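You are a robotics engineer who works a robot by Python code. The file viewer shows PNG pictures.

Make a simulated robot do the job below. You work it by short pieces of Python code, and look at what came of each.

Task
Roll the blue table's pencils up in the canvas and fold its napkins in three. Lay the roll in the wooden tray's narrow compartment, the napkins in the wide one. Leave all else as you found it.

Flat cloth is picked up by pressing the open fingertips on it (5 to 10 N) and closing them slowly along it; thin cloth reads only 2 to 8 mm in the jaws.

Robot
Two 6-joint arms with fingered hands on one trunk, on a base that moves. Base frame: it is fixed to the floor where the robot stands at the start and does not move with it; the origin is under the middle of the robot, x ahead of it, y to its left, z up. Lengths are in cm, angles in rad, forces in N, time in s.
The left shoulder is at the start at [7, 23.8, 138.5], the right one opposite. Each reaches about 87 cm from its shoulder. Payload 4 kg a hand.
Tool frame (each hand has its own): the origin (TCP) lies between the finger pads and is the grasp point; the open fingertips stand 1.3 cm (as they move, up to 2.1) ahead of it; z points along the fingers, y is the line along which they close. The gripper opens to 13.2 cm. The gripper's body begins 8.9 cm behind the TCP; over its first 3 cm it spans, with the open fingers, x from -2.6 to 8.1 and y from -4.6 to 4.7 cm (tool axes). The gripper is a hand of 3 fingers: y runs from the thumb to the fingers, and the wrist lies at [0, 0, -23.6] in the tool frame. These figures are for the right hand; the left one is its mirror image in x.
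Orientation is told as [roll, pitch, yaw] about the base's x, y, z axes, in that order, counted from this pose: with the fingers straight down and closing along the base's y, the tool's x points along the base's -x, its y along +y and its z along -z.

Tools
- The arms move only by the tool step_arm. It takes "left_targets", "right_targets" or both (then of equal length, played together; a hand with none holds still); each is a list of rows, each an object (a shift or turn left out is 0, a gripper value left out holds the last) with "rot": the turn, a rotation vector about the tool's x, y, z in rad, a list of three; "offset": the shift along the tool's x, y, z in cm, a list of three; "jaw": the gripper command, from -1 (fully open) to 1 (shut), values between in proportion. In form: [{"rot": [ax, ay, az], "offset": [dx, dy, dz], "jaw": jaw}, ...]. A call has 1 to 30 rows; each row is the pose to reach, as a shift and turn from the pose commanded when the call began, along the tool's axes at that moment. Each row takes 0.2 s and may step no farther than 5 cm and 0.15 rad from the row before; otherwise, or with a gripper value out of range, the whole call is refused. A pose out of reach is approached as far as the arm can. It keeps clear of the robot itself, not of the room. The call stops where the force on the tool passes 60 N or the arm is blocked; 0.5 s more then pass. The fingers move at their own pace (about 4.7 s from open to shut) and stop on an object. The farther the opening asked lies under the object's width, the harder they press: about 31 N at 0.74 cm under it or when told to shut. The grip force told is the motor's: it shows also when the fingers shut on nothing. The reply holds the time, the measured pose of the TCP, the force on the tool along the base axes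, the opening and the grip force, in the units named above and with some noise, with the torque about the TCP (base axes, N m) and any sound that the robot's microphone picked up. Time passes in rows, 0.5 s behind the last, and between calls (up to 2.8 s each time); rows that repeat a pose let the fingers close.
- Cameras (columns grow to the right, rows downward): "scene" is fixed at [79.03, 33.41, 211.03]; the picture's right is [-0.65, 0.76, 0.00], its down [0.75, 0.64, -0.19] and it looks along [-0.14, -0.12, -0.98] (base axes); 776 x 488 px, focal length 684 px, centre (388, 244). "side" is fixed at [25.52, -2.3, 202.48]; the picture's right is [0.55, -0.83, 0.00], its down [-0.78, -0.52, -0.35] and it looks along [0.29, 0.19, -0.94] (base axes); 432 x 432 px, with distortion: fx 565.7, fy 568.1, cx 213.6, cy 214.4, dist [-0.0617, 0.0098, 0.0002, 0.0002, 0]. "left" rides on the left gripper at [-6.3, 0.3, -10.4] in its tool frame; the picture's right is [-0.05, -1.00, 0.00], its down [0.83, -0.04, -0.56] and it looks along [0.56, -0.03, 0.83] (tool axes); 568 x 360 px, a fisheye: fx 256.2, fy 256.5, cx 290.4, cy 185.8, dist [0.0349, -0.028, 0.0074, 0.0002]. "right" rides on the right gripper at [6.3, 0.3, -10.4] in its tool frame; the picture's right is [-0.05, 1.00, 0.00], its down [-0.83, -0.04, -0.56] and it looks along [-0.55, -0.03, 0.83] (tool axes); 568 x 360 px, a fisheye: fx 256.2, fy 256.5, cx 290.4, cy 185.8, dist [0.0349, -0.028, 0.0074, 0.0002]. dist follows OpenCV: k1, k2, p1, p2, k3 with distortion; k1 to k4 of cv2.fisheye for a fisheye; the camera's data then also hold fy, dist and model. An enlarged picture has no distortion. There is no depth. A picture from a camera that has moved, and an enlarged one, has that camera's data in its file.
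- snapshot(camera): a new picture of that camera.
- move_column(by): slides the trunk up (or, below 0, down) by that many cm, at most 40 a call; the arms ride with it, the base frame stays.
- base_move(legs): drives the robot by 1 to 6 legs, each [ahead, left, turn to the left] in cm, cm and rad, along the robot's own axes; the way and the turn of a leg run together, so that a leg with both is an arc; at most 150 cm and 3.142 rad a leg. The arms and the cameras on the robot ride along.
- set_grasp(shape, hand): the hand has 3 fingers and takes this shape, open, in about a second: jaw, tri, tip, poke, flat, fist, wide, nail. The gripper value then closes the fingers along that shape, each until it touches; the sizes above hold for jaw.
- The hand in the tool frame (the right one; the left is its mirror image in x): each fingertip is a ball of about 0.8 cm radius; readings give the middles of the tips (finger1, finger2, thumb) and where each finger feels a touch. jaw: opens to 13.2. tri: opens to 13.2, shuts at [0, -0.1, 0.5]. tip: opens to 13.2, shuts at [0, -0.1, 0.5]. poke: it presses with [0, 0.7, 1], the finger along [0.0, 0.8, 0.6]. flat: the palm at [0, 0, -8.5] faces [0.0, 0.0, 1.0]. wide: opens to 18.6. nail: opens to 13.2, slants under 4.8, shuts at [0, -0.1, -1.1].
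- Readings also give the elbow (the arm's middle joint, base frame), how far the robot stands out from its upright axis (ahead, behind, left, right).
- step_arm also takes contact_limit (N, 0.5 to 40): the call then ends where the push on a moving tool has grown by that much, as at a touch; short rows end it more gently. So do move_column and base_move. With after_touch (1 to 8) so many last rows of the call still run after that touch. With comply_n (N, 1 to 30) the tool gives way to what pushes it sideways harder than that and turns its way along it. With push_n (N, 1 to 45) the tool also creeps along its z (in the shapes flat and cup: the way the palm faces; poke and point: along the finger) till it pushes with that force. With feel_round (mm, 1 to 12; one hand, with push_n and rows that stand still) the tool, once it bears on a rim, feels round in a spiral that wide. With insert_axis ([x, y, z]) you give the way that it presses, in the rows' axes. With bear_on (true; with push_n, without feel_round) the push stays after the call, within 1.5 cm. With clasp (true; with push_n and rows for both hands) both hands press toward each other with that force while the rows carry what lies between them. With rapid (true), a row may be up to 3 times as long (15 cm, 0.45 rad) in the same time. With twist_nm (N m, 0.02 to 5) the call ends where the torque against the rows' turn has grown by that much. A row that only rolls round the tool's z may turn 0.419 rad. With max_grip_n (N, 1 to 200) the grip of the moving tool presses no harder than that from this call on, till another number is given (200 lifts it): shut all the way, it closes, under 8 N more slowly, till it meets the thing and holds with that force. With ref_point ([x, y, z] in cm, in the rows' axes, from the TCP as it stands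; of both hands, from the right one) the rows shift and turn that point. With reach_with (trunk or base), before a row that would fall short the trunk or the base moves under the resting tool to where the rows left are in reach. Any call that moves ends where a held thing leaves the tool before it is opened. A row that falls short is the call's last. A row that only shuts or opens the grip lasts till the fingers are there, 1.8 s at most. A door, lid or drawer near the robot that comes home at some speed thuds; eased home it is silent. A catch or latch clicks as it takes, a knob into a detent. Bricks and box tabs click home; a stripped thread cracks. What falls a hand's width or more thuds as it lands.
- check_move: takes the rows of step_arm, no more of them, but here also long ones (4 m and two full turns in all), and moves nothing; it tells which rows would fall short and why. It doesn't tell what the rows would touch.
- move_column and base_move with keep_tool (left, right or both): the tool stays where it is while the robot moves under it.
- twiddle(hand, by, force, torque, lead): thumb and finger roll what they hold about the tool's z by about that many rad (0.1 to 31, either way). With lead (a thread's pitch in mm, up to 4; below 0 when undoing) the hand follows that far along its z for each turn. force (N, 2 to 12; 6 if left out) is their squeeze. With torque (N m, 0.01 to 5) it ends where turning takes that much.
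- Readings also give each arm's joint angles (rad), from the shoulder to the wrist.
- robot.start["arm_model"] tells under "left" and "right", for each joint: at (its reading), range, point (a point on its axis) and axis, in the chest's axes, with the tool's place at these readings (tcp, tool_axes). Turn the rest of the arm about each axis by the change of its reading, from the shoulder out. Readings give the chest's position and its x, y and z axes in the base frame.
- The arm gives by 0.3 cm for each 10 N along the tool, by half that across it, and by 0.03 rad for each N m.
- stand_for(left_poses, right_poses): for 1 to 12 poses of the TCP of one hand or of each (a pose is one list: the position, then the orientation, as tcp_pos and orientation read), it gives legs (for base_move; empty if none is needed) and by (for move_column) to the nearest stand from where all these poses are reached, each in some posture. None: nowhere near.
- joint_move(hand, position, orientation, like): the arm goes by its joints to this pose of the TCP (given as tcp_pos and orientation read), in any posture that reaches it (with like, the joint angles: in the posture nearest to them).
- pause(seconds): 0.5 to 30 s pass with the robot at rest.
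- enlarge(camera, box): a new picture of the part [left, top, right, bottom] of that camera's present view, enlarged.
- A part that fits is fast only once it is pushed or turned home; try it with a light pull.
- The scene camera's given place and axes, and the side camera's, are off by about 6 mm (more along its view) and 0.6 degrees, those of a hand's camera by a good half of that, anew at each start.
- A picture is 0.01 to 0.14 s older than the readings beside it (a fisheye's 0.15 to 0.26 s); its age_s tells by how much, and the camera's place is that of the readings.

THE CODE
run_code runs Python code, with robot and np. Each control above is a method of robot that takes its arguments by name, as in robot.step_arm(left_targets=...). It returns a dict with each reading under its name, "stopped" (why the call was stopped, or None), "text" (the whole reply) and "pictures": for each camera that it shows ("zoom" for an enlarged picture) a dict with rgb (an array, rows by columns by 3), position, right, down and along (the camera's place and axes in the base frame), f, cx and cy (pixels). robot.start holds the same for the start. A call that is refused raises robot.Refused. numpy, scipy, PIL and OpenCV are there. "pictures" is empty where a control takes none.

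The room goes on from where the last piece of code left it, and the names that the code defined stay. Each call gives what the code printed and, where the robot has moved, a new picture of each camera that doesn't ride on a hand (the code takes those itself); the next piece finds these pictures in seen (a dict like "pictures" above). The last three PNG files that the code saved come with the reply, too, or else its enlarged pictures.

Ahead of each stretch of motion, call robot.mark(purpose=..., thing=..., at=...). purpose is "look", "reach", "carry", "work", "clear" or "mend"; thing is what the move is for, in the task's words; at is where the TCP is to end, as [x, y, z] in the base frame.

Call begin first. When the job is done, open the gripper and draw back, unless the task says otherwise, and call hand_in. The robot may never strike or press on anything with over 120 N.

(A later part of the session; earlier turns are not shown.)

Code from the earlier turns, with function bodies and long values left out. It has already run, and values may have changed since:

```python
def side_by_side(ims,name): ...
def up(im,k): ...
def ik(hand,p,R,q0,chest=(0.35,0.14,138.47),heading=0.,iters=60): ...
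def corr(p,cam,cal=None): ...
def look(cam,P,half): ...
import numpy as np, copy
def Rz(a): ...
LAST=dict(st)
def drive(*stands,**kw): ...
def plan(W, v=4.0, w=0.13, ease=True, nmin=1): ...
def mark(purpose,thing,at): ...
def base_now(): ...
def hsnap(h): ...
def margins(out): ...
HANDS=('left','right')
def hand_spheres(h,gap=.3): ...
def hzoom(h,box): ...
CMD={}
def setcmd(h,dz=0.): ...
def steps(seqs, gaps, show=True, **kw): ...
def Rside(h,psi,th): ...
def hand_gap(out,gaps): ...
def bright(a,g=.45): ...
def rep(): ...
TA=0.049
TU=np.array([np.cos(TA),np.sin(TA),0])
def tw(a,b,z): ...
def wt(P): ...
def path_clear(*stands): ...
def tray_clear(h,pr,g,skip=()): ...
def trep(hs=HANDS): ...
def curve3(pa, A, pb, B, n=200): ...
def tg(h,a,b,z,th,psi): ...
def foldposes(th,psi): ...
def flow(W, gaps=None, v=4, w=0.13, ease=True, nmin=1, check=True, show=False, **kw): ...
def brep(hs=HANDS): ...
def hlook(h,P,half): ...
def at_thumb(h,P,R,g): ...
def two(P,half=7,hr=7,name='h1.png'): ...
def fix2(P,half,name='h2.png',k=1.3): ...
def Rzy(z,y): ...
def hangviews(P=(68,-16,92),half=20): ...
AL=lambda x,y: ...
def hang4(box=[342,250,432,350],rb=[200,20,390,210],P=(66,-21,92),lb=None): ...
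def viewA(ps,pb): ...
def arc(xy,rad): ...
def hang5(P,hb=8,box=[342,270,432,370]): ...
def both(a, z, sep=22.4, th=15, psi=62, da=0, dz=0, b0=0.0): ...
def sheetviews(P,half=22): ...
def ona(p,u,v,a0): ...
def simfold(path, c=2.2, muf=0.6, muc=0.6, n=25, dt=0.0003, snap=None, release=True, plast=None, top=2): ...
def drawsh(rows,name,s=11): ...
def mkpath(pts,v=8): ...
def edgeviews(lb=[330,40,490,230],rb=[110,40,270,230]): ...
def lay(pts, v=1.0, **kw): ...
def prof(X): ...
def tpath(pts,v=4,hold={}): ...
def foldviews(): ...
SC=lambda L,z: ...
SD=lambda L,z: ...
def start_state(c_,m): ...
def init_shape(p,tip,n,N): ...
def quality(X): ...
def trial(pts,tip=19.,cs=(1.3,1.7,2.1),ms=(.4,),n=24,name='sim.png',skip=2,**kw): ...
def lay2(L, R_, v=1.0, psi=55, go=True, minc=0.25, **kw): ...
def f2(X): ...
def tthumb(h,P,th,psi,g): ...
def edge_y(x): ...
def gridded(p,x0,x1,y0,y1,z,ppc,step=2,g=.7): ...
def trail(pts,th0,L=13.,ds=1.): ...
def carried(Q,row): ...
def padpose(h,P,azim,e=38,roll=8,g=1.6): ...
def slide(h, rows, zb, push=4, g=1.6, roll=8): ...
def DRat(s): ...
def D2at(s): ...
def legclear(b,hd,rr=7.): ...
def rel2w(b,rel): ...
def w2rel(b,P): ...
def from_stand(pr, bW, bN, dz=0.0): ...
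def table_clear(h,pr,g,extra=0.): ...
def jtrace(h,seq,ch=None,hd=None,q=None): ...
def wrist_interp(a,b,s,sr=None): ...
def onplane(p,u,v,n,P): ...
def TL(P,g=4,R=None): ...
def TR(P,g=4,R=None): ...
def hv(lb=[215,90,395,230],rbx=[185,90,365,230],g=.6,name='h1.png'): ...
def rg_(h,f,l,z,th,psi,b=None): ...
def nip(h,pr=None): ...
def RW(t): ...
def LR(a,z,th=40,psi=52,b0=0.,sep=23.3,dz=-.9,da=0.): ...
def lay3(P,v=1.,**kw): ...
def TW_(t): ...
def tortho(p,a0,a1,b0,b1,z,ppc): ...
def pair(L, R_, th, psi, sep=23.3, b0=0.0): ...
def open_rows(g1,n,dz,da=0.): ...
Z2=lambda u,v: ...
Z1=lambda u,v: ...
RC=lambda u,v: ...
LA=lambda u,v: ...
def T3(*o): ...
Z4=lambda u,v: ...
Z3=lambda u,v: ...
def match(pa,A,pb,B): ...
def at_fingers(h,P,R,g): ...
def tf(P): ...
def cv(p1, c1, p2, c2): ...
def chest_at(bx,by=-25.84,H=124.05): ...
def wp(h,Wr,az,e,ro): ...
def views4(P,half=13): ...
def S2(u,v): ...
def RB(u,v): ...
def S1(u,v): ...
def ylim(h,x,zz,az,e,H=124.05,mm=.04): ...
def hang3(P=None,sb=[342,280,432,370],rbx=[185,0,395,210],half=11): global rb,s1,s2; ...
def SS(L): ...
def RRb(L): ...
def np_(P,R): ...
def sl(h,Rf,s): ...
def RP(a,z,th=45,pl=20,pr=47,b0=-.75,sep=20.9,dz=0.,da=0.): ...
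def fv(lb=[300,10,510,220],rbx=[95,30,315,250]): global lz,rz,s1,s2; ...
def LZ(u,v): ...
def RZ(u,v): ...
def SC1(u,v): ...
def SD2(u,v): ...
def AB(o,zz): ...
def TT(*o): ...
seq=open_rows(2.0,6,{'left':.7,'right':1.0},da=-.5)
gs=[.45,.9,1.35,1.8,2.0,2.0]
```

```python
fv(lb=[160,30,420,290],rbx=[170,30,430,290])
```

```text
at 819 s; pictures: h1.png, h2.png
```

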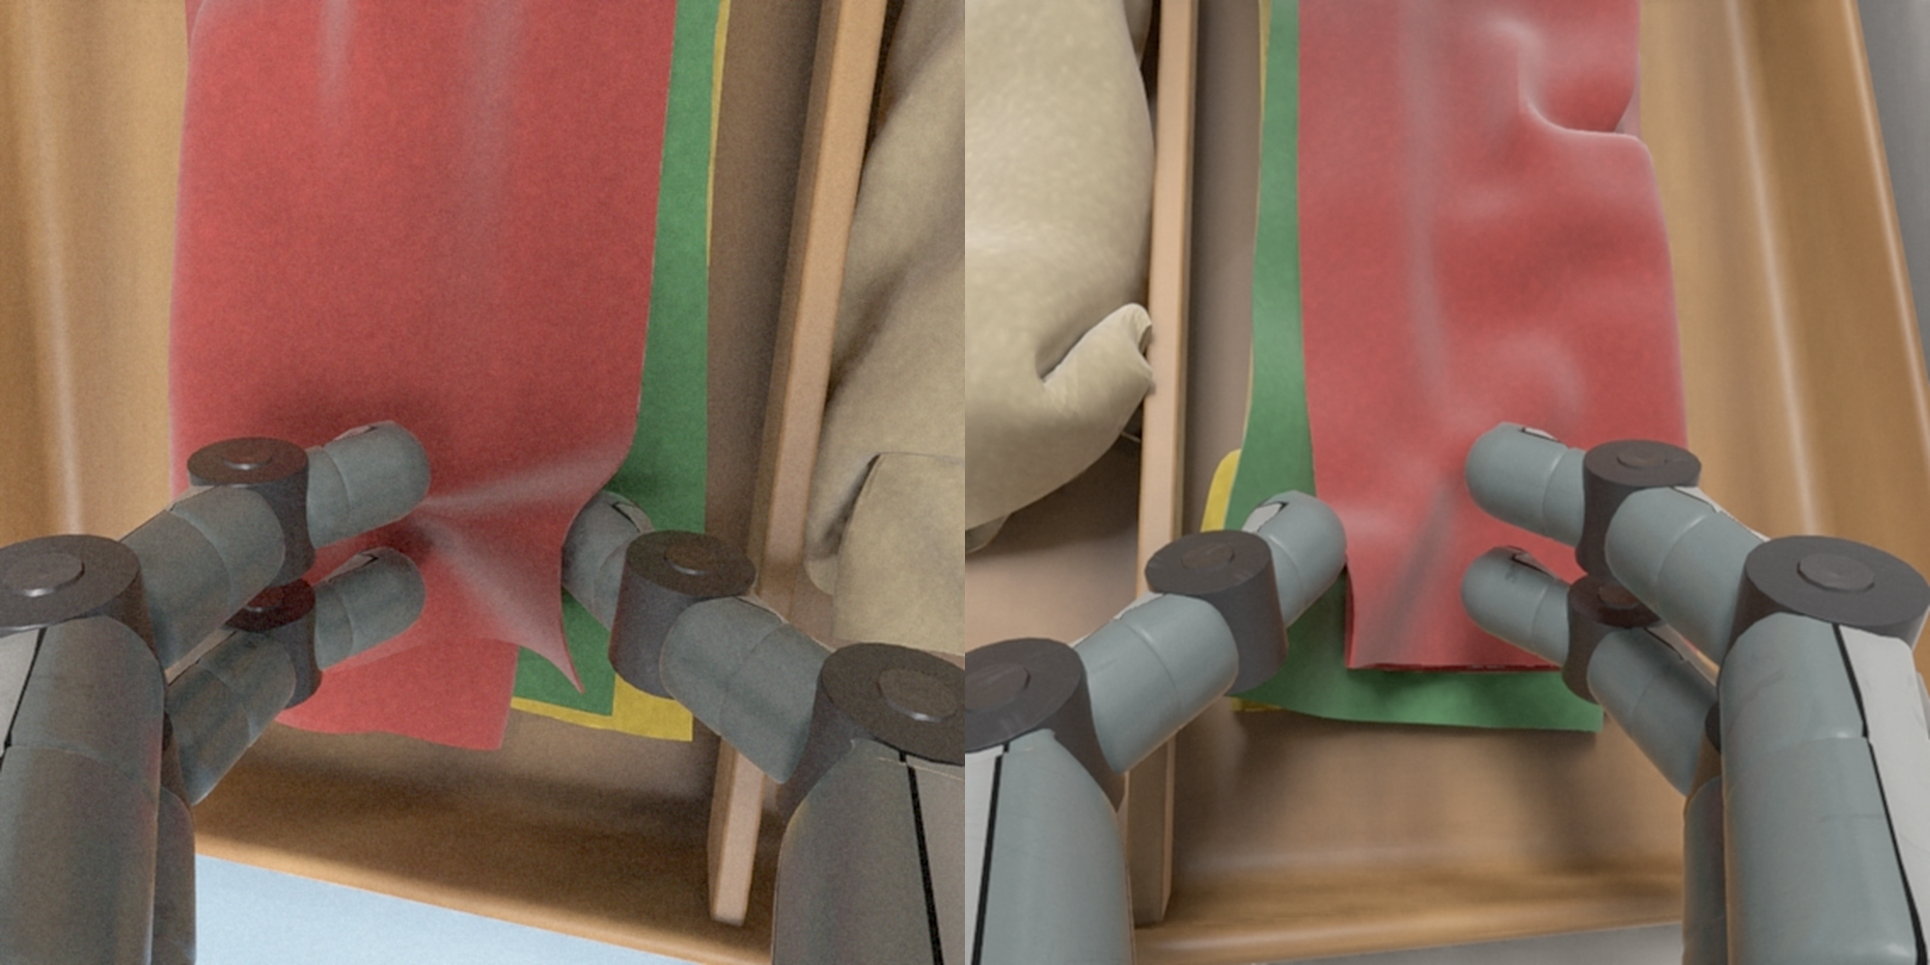

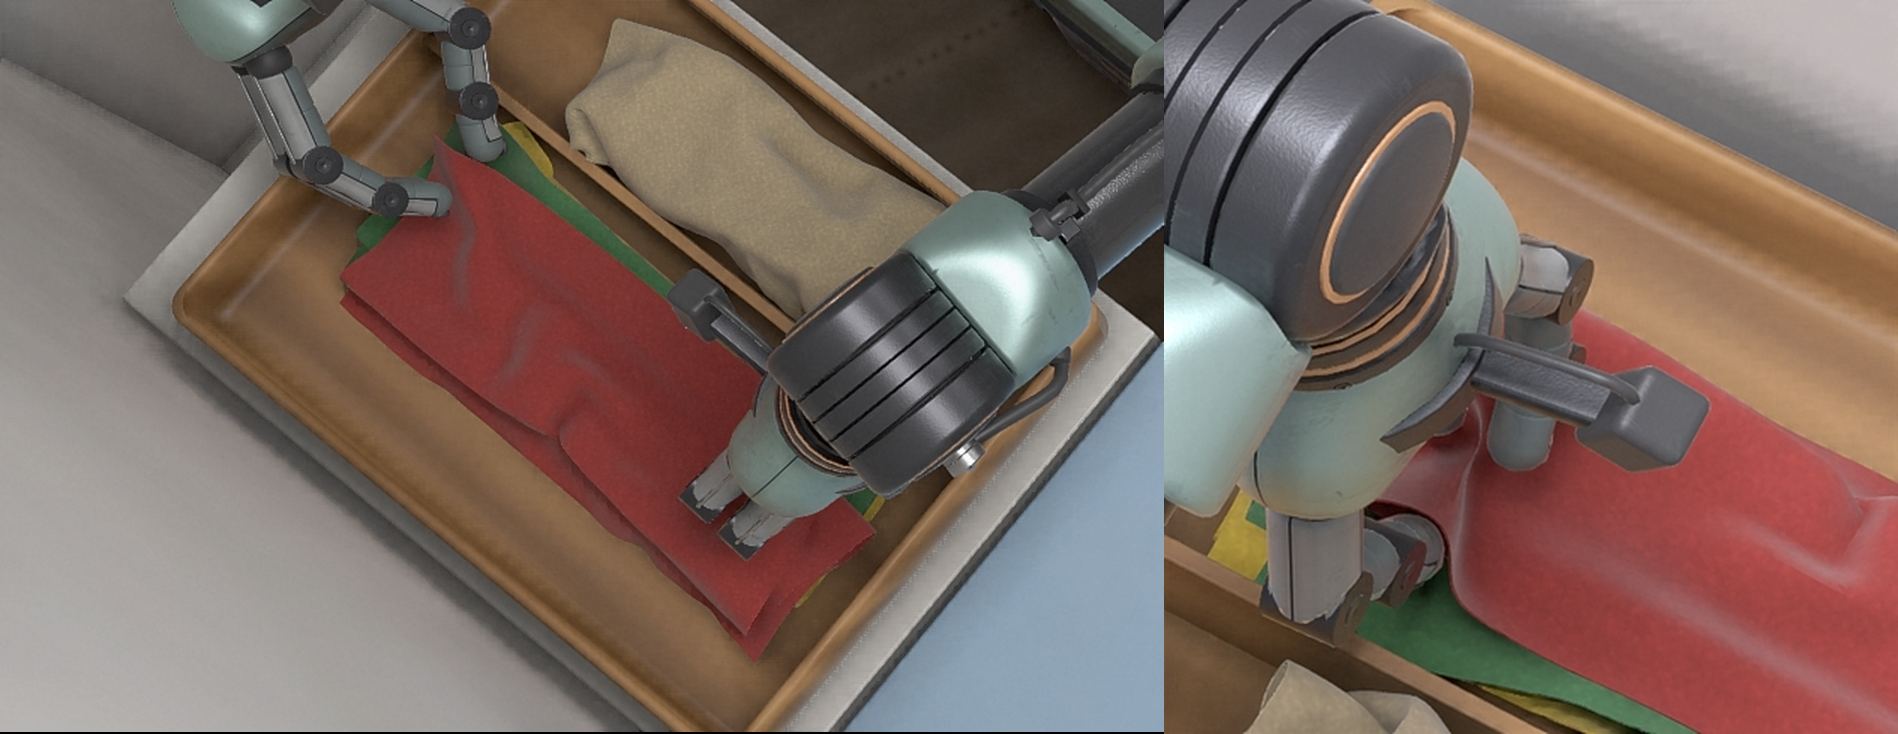

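```python
def sh(h,da,dz): return (CMD[h][0]+TU*da+np.array([0,0,dz]),CMD[h][1])
W={'left':[sh('left',-1.1,.25),sh('left',-1.7,1.0),sh('left',-2.0,2.6)],'right':[sh('right',-.7,.4),sh('right',-1.1,1.3),sh('right',-1.4,2.8)]}
o,kn=plan({h:[CMD[h]]+W[h] for h in W},.6,.1); print({h:min(tray_clear(h,x,2.0) for x in o[h]) for h in W},margins(o))
mark('clear','red napkin',W['left'][-1][0])
r=flow(W,{'left':2.0,'right':2.0},v=.6)
fv(lb=[160,30,420,290],rbx=[170,30,430,290])
```

```text
{'left': (0.69, 'div', 34), 'right': (0.87, 'div', 34)} {'left': (0.18, 7, 0.01, [0.28, 0.08, 0.0, 1.86, 0.44, -1.82, 0.14]), 'right': (0.06, 7, 0.01, [0.29, -0.1, 0.0, 1.66, 0.71, -1.67, 0.06])}
8 rows {'left': (0.18, 7, 0.01), 'right': (0.06, 7, 0.01)}
left None tcp [86.37, -6.36, 87.31] gap 2.01 grip 0.1 tips [[88.2, -7.6, 87.7], [88.3, -5.3, 86.9], [84.7, -6.6, 86.4]] F [0.2, -0.1, 0.0]
right None tcp [87.41, -27.59, 87.84] gap 1.88 grip 0.1 tips [[89.0, -26.3, 88.8], [89.4, -28.0, 87.2], [85.6, -27.2, 86.9]] F [-0.8, 0.1, -0.6]
at 821 s; pictures: scene, side, h1.png, h2.png
```

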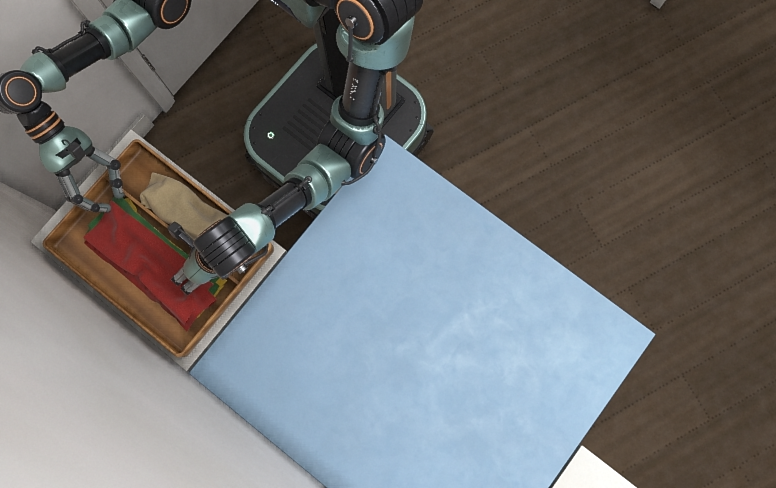

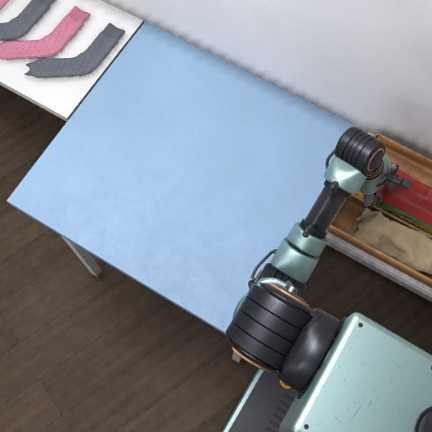

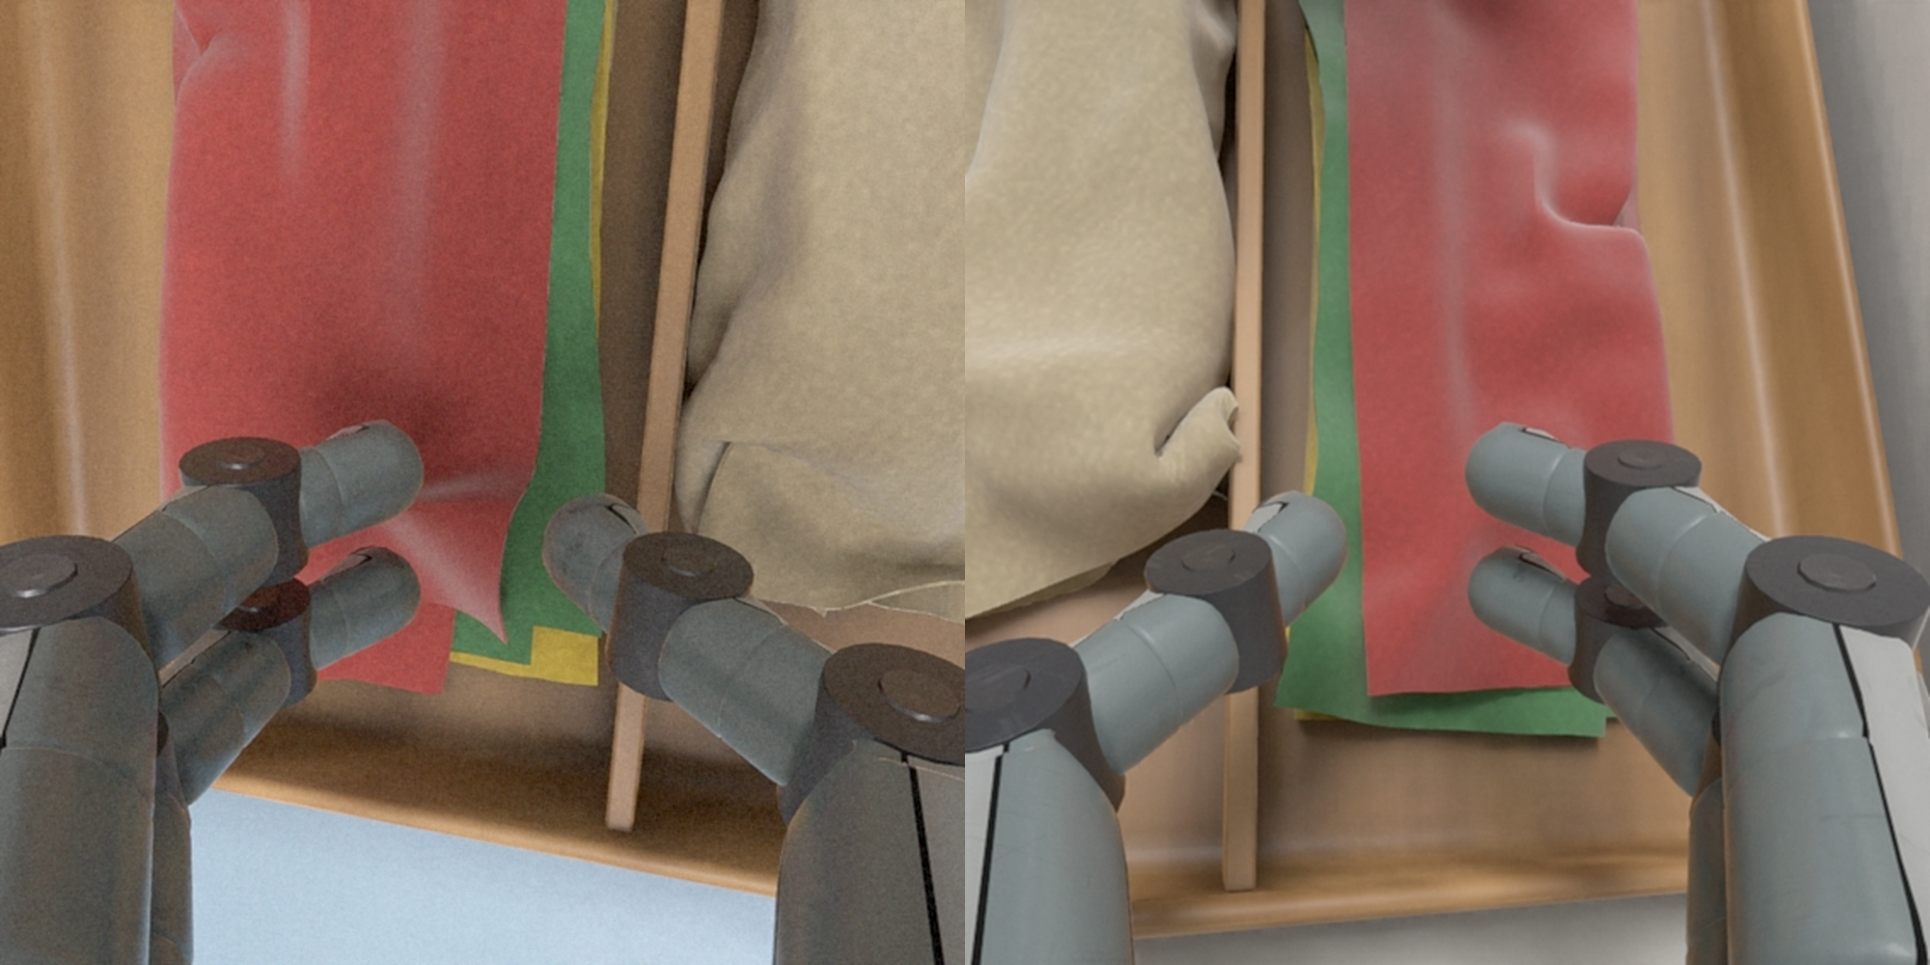

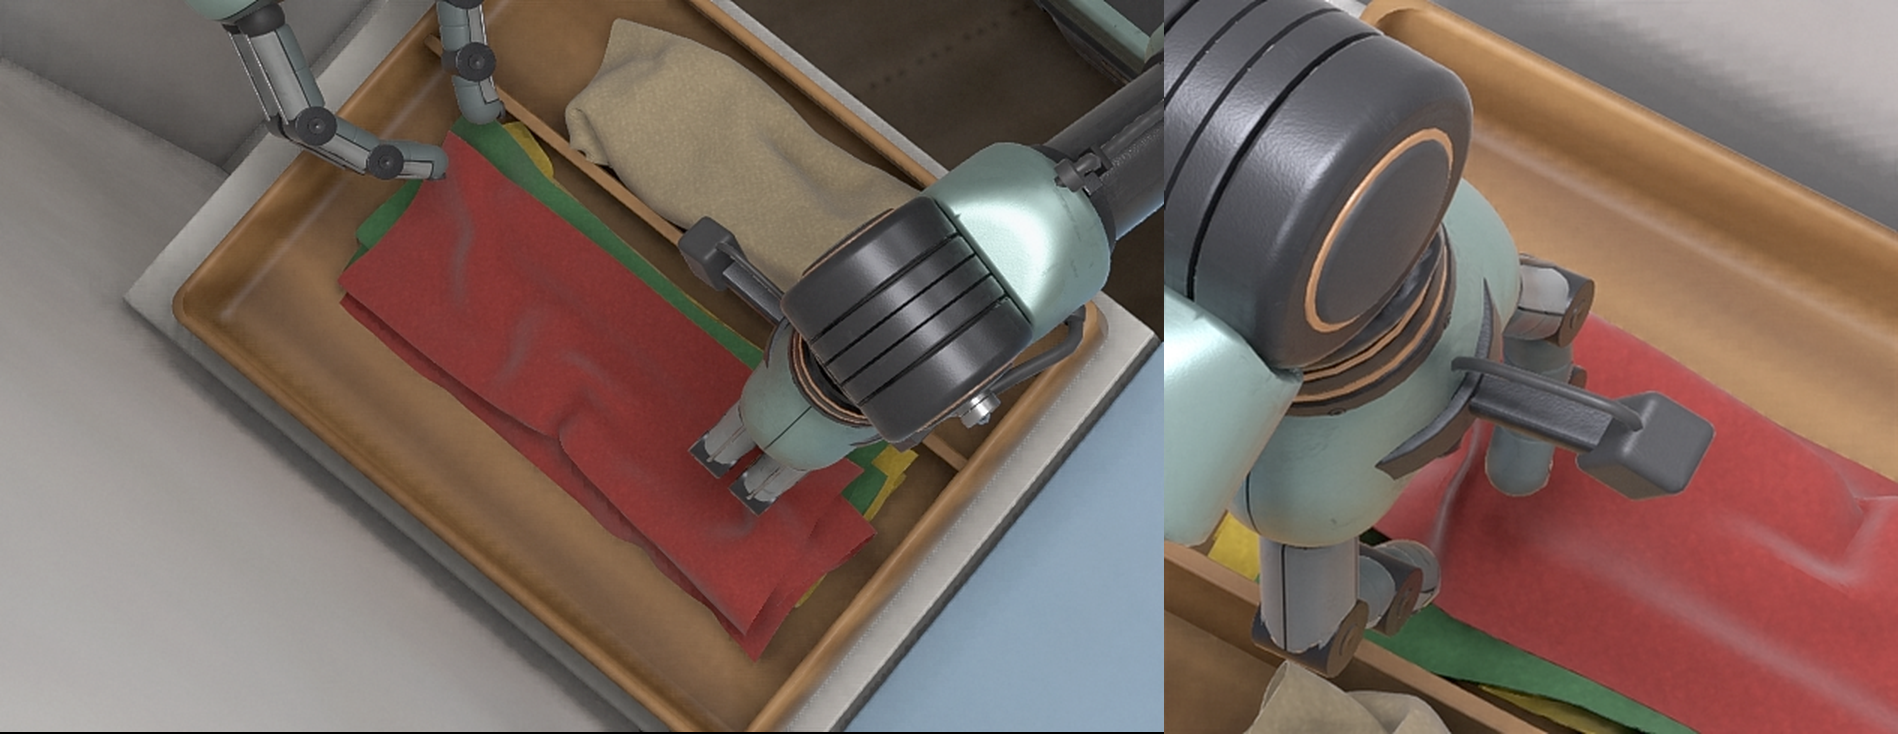

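```python
def wpose(h,P,psi,th): return np.array(P,float),Rz(TA)@Rside(h,psi,th)
W={'left':[wpose('left',(84,-5,93),24,24),wpose('left',(73,4,101),38,42)],'right':[wpose('right',(85,-29,93.5),47,24),wpose('right',(72,-36,101),50,42)]}
o,kn=plan({h:[CMD[h]]+W[h] for h in W},2.6,.09); N=len(o['left']); print(N,margins(o))
G=np.minimum(2.0+.55*np.arange(1,N+1),8.)
print({h:min(tray_clear(h,x,g) for x,g in zip(o[h],G)) for h in W})
for h in HANDS:
    q=np.array(LAST[h+'_joint angles'],float)
    for p,R in o[h][::3]+o[h][-1:]:
        q,e,m,pts=ik(h,p,R,q,LAST['chest position'],base_now()[2],40); print(h,p.round(1),'elbow',pts[3].round(1),q.round(2))
```

```text
10 {'left': (0.18, 0, 8.42, [-0.17, 1.25, 0.0, 2.32, 1.47, -0.87, 0.35]), 'right': (0.0, 9, 0.57, [-0.28, 0.81, 0.0, 2.51, 1.27, -0.97, 0.27])}
{'left': (3.23, 'div', 9), 'right': (4.07, 'div', 8)}
left [86.  -6.1 88.6] elbow [51.2  2.1 94.2] [ 0.26  0.11  0.    1.91  0.48 -1.83  0.16]
left [82.7 -4.2 94.7] elbow [47.2 11.2 95.6] [ 0.15  0.41  0.    2.17  0.84 -1.68  0.32]
left [78.  -0.4 98.9] elbow [ 42.1  30.3 123.2] [-0.32  1.57  0.    2.32  1.41 -0.54  0.57]
left [ 73.   4. 101.] elbow [ 42.3  30.3 124. ] [-0.12  1.23  0.    2.27  1.51 -0.96  0.31]
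left [ 73.   4. 101.] elbow [ 42.3  30.3 124. ] [-0.12  1.23  0.    2.27  1.51 -0.96  0.31]
right [ 87.  -27.8  89.2] elbow [ 52.9 -45.7  94.3] [ 0.28 -0.1   0.    1.72  0.72 -1.68  0.06]
right [ 83.6 -29.8  95.1] elbow [ 50.1 -47.8  93.2] [ 0.18 -0.04  0.    2.02  0.81 -1.71  0.1 ]
right [ 78.2 -32.7  99.2] elbow [ 45.3 -55.   92.7] [ 0.02  0.18  0.    2.3   1.01 -1.58  0.17]
right [ 72. -36. 101.] elbow [ 38.8 -72.6 102. ] [-0.28  0.81  0.    2.51  1.27 -0.97  0.27]
right [ 72. -36. 101.] elbow [ 38.8 -72.6 102. ] [-0.28  0.81  0.    2.51  1.27 -0.97  0.27]
at 821 s; pictures: none, as the robot has not moved
```

```python
W={'left':[wpose('left',(84,-6.5,93),21,22),wpose('left',(72,-7,100),22,34)],'right':[wpose('right',(85,-28.5,93.5),46,22),wpose('right',(72,-32,100),47,34)]}
o,kn=plan({h:[CMD[h]]+W[h] for h in W},2.4,.09); N=len(o['left']); print(N,margins(o))
G=np.minimum(2.0+.55*np.arange(1,N+1),8.)
print({h:min(tray_clear(h,x,g) for x,g in zip(o[h],G)) for h in W}, hand_gap(o,{'left':8,'right':8}).min())
ok=True
for h in HANDS:
    q=np.array(LAST[h+'_joint angles'],float)
    for p,R in o[h][::3]+o[h][-1:]:
        q,e,m,pts=ik(h,p,R,q,LAST['chest position'],base_now()[2],40); print(h,p.round(1),'elbow',pts[3].round(1),q.round(2))
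```

```text
10 {'left': (0.0, 7, 7.37, [-0.11, 0.57, 0.0, 2.51, 0.77, -1.67, 0.62]), 'right': (0.0, 9, 0.52, [-0.12, 0.12, 0.0, 2.51, 0.93, -1.67, 0.23])}
{'left': (3.19, 'div', 9), 'right': (4.02, 'div', 8)} 17.3
left [86.  -6.4 88.5] elbow [51.5  1.5 94.2] [ 0.27  0.09  0.    1.91  0.46 -1.84  0.16]
left [82.9 -6.6 94.3] elbow [49.7  3.1 93.8] [ 0.22  0.14  0.    2.17  0.53 -1.9   0.25]
left [77.8 -6.8 98.2] elbow [46.3  6.3 93.6] [ 0.11  0.25  0.    2.44  0.63 -1.9   0.37]
left [ 72.  -7. 100.] elbow [39.8 15.6 97.1] [-0.11  0.57  0.    2.51  0.77 -1.67  0.62]
left [ 72.  -7. 100.] elbow [39.8 15.6 97.1] [-0.11  0.57  0.    2.51  0.77 -1.67  0.62]
right [ 87.  -27.8  89.1] elbow [ 53.1 -45.6  94.4] [ 0.28 -0.11  0.    1.71  0.71 -1.69  0.07]
right [ 83.9 -28.9  94.8] elbow [ 50.9 -45.9  93.6] [ 0.21 -0.1   0.    1.99  0.73 -1.77  0.12]
right [ 78.4 -30.4  98.4] elbow [ 46.9 -47.8  92.4] [ 0.08 -0.04  0.    2.28  0.81 -1.79  0.17]
right [ 72. -32. 100.] elbow [ 40.6 -53.2  92.1] [-0.12  0.12  0.    2.51  0.93 -1.67  0.23]
right [ 72. -32. 100.] elbow [ 40.6 -53.2  92.1] [-0.12  0.12  0.    2.51  0.93 -1.67  0.23]
at 821 s; pictures: none, as the robot has not moved
```

```python
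W={'left':[wpose('left',(82.5,-6,97),25,26)],'right':[wpose('right',(83.5,-29,97),47,26)]}
o,kn=plan({h:[CMD[h]]+W[h] for h in W},1.5,.09); N=len(o['left']); print(N,margins(o))
G=np.minimum(2.0+.55*np.arange(1,N+1),6.)
print({h:min(tray_clear(h,x,g) for x,g in zip(o[h],G)) for h in W})
mark('clear','red napkin',W['right'][-1][0])
r=flow(W,{h:(lambda N,kn:np.minimum(2.0+.55*np.arange(1,N+1),6.)) for h in HANDS},v=1.5,w=.09)
l_=hsnap('left'); r_=hsnap('right'); lz=hzoom('left',[150,0,480,330]); rz=hzoom('right',[120,0,450,330])
side_by_side([up(bright(lz['rgb'],.7),1.7),up(bright(rz['rgb'],.7),1.7)],'h1.png')
```

```text
8 {'left': (0.15, 4, 0.01, [0.22, 0.29, 0.0, 2.21, 0.74, -1.84, 0.35]), 'right': (0.06, 0, 0.01, [0.22, -0.09, 0.0, 2.05, 0.76, -1.78, 0.14])}
{'left': (2.66, 'div', 9), 'right': (3.46, 'div', 8)}
8 rows {'left': (0.15, 4, 0.01), 'right': (0.06, 0, 0.01)}
left None tcp [82.52, -6.04, 97.07] gap 5.95 grip 0.1 tips [[85.9, -7.1, 98.7], [86.3, -4.9, 97.9], [79.2, -6.3, 95.0]] F [-0.3, -0.3, -0.4]
right None tcp [83.53, -28.93, 96.97] gap 5.87 grip 0.1 tips [[86.6, -27.5, 99.1], [87.4, -29.1, 97.6], [80.2, -28.7, 94.9]] F [-0.9, 0.1, -0.4]
at 824 s; pictures: scene, side, h1.png
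```

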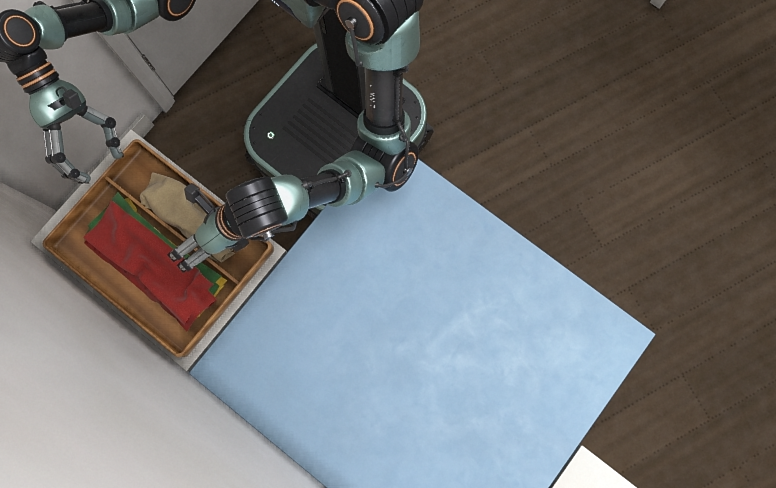

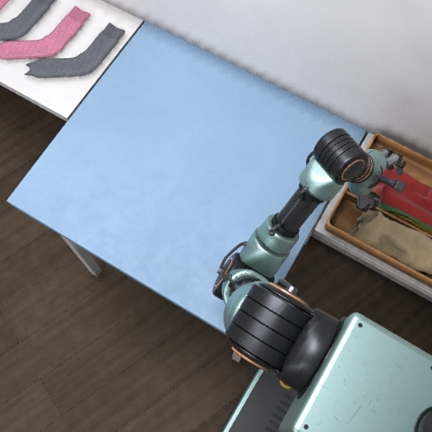

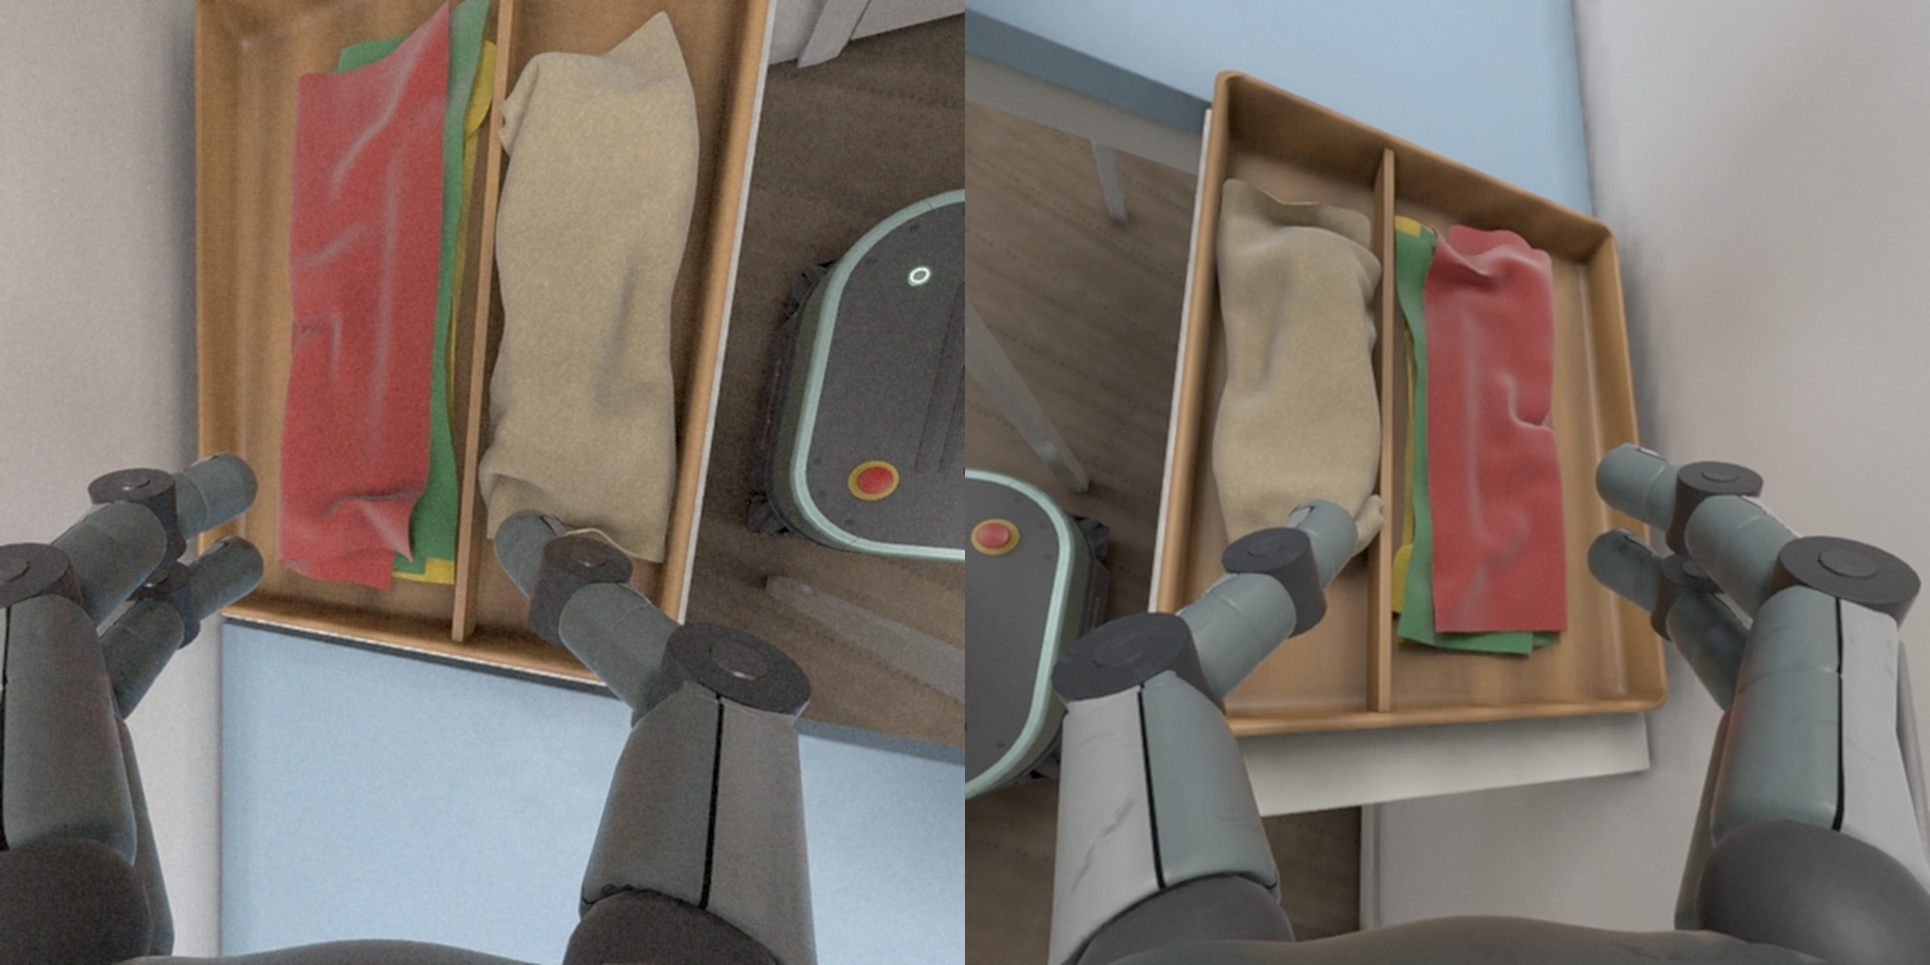

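```python
b=base_now(); B2=(b[0]-20*np.cos(b[2]),b[1]-20*np.sin(b[2]),b[2]); print(path_clear(B2),LAST['left_elbow'],LAST['right_elbow'])
mark('clear','red napkin',CMD['right'][0]+[-20,-.5,0])
r=drive(B2); setcmd('left'); setcmd('right')
```

```text
3.8 [49.8, 7.3, 94.7] [51.0, -46.3, 93.5]
l [62.98, -6.55, 97.0] [0.496, -0.387, -1.723] F [0.0, -0.4, 0.0] gap 5.95 grip 0.1
r [64.01, -29.45, 96.96] [0.625, 0.717, -1.079] F [-1.2, 0.0, -0.8] gap 5.87 grip 0.1
base [14.32, -26.04, 0.028] chest [14.45, -26.09, 124.05]
at 826 s; pictures: scene, side
```

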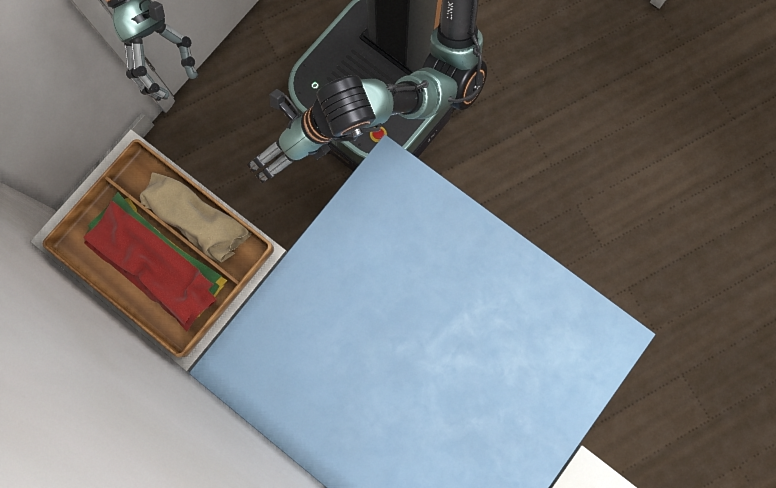

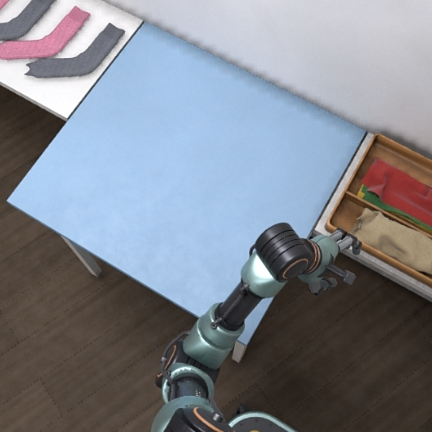

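```python
s1=look('scene',tw(13,0,2),19); s2=corr(robot.enlarge(camera='side',box=[317,130,432,290])['pictures']['zoom'],'side')
side_by_side([up(bright(s1['rgb'],.8),1.5),up(bright(s2['rgb'],.8),1.7)],'h1.png')
sn=robot.snapshot(camera='side')['pictures']['side']['rgb']; sc=robot.snapshot(camera='scene')['pictures']['scene']['rgb']
s0=robot.start['pictures']
side_by_side([up(s0['side']['rgb'],2),up(sn,2)],'h2.png'); side_by_side([up(s0['scene']['rgb'],1.2),up(sc,1.2)],'h3.png')
# red outline on the plane 1.5 cm over the tray floor
im=s1['rgb'].astype(float); m=(im[...,0]>1.75*im[...,1])&(im[...,0]>1.6*im[...,2])&(np.abs(im[...,1]-im[...,2])<14)
import cv2
n,lab,stt,_=cv2.connectedComponentsWithStats(cv2.morphologyEx(m.astype(np.uint8),cv2.MORPH_OPEN,np.ones((3,3),np.uint8))); i=1+stt[1:,4].argmax(); vv,uu=np.nonzero(lab==i)
Q=np.array([AB((s1,u,v),1.5) for u,v in list(zip(uu,vv))[::7]])
print('red a',np.percentile(Q[:,0],[.3,99.7]),'b',np.percentile(Q[:,1],[.3,99.7]))
for b0 in (-11,-5,0,5,11): q=Q[np.abs(Q[:,1]-b0)<.6]; print(b0,q[:,0].min(),q[:,0].max())
```

```text
red a [11.5 21.3] b [-13.3  14.5]
-11 11.6 21.0
-5 11.4 21.0
0 11.5 21.1
5 11.6 21.3
11 12.0 21.2
at 826 s; pictures: h1.png, h2.png, h3.png
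```

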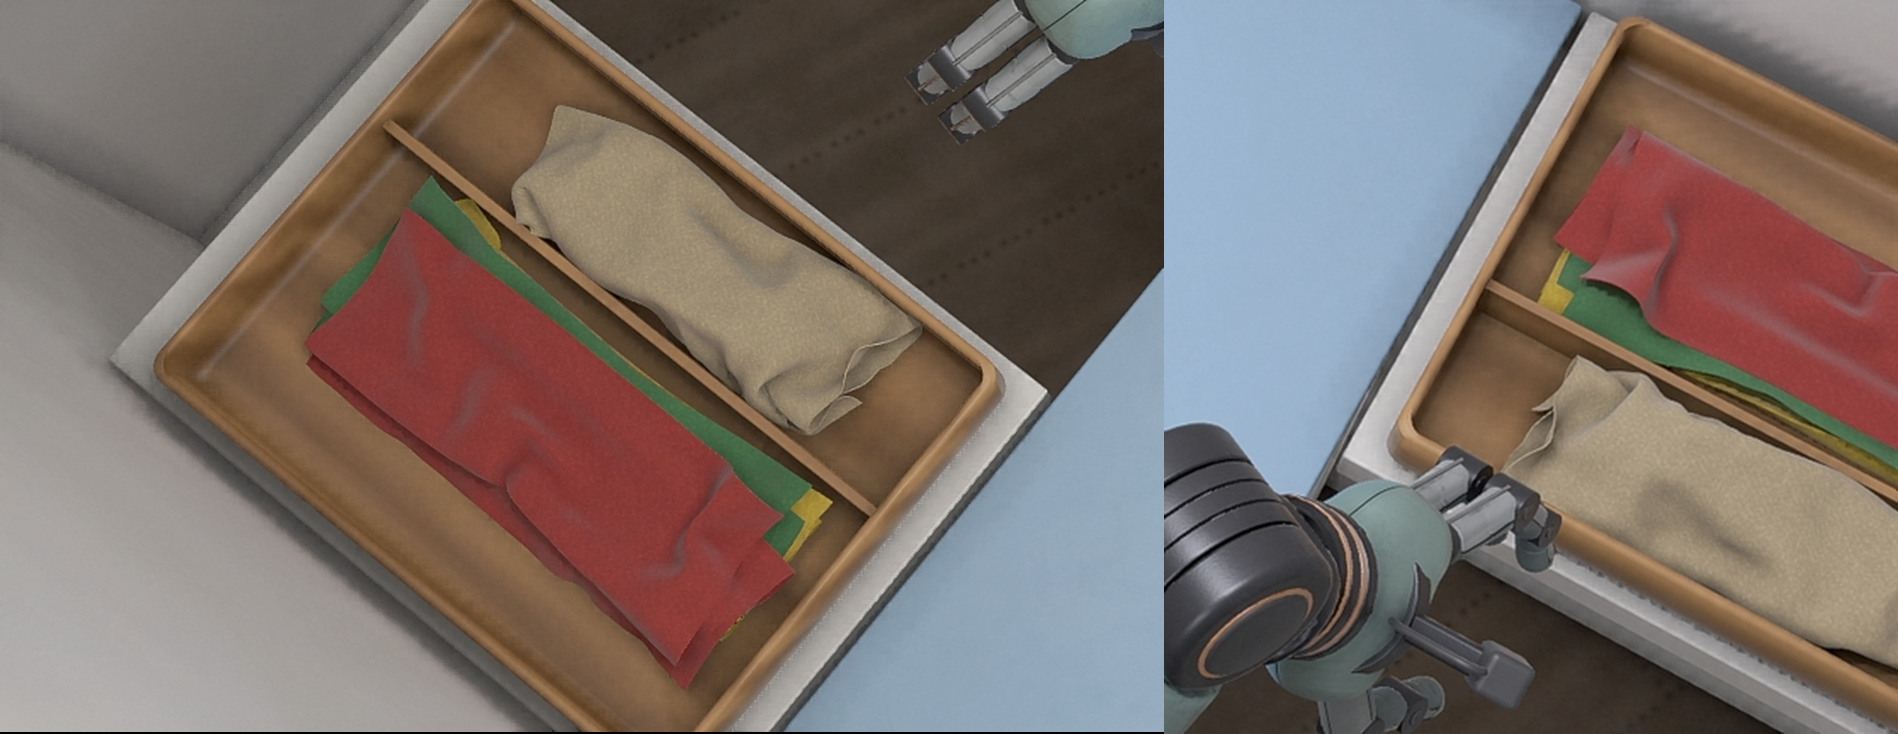

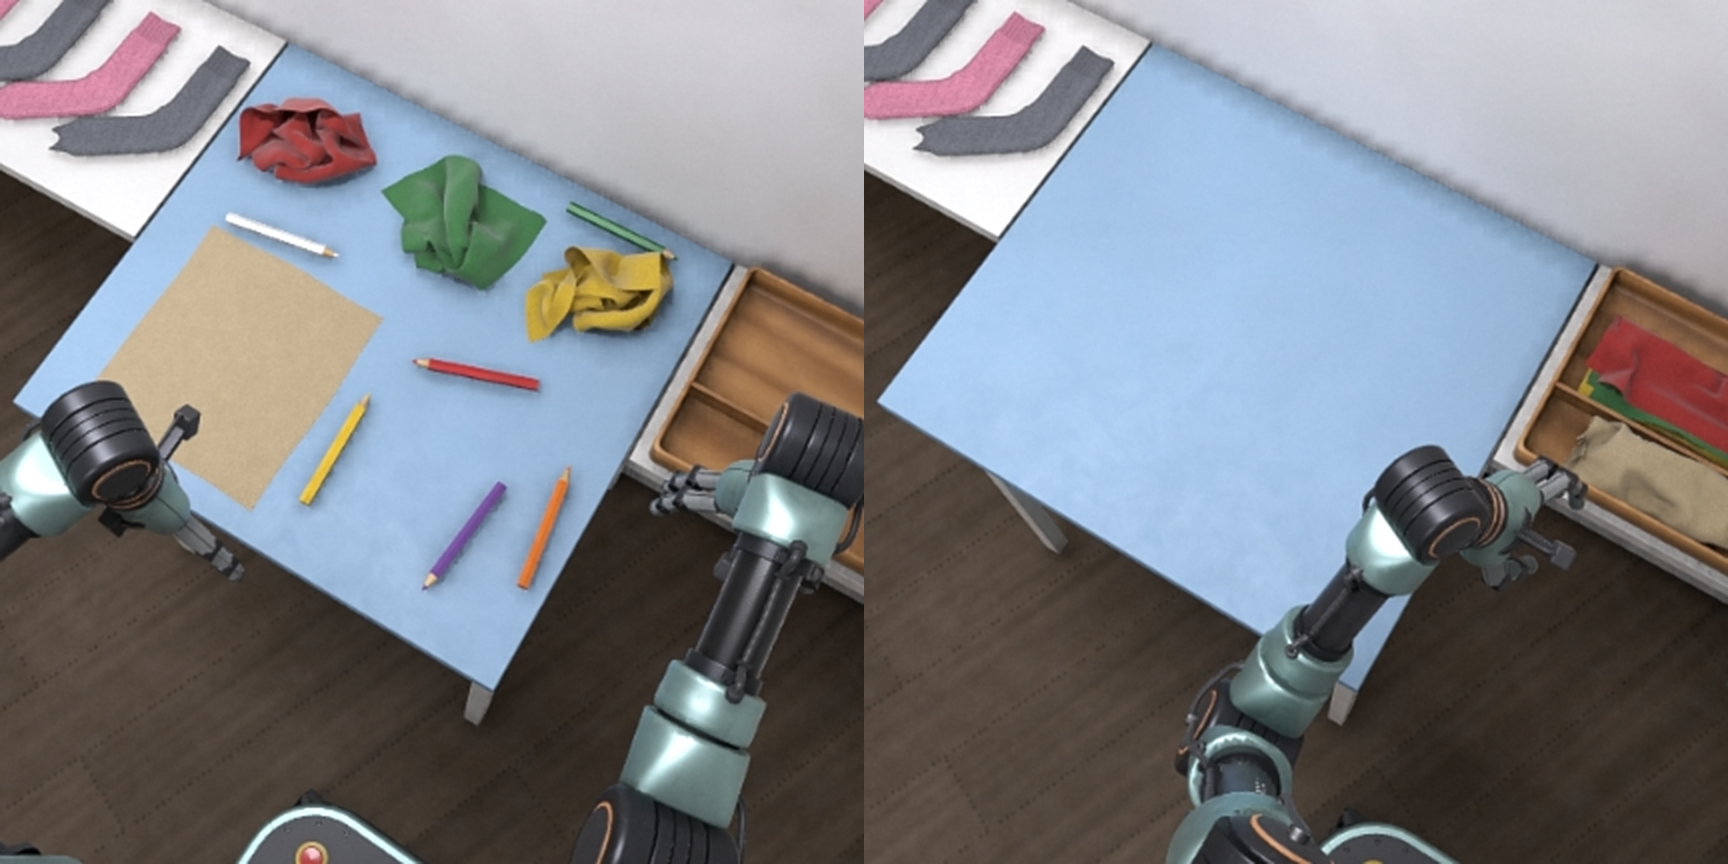

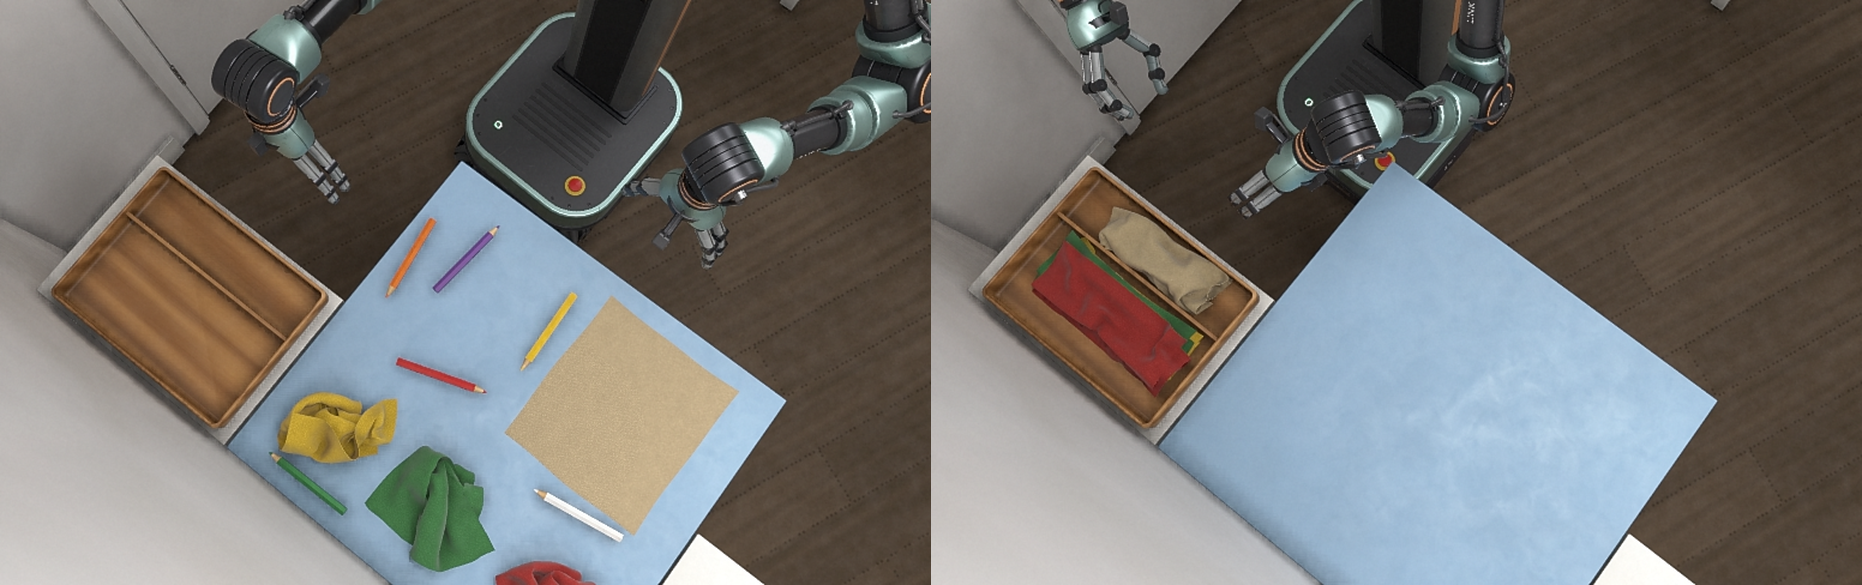

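Request:
hand_in()

```text
Handed in.
```

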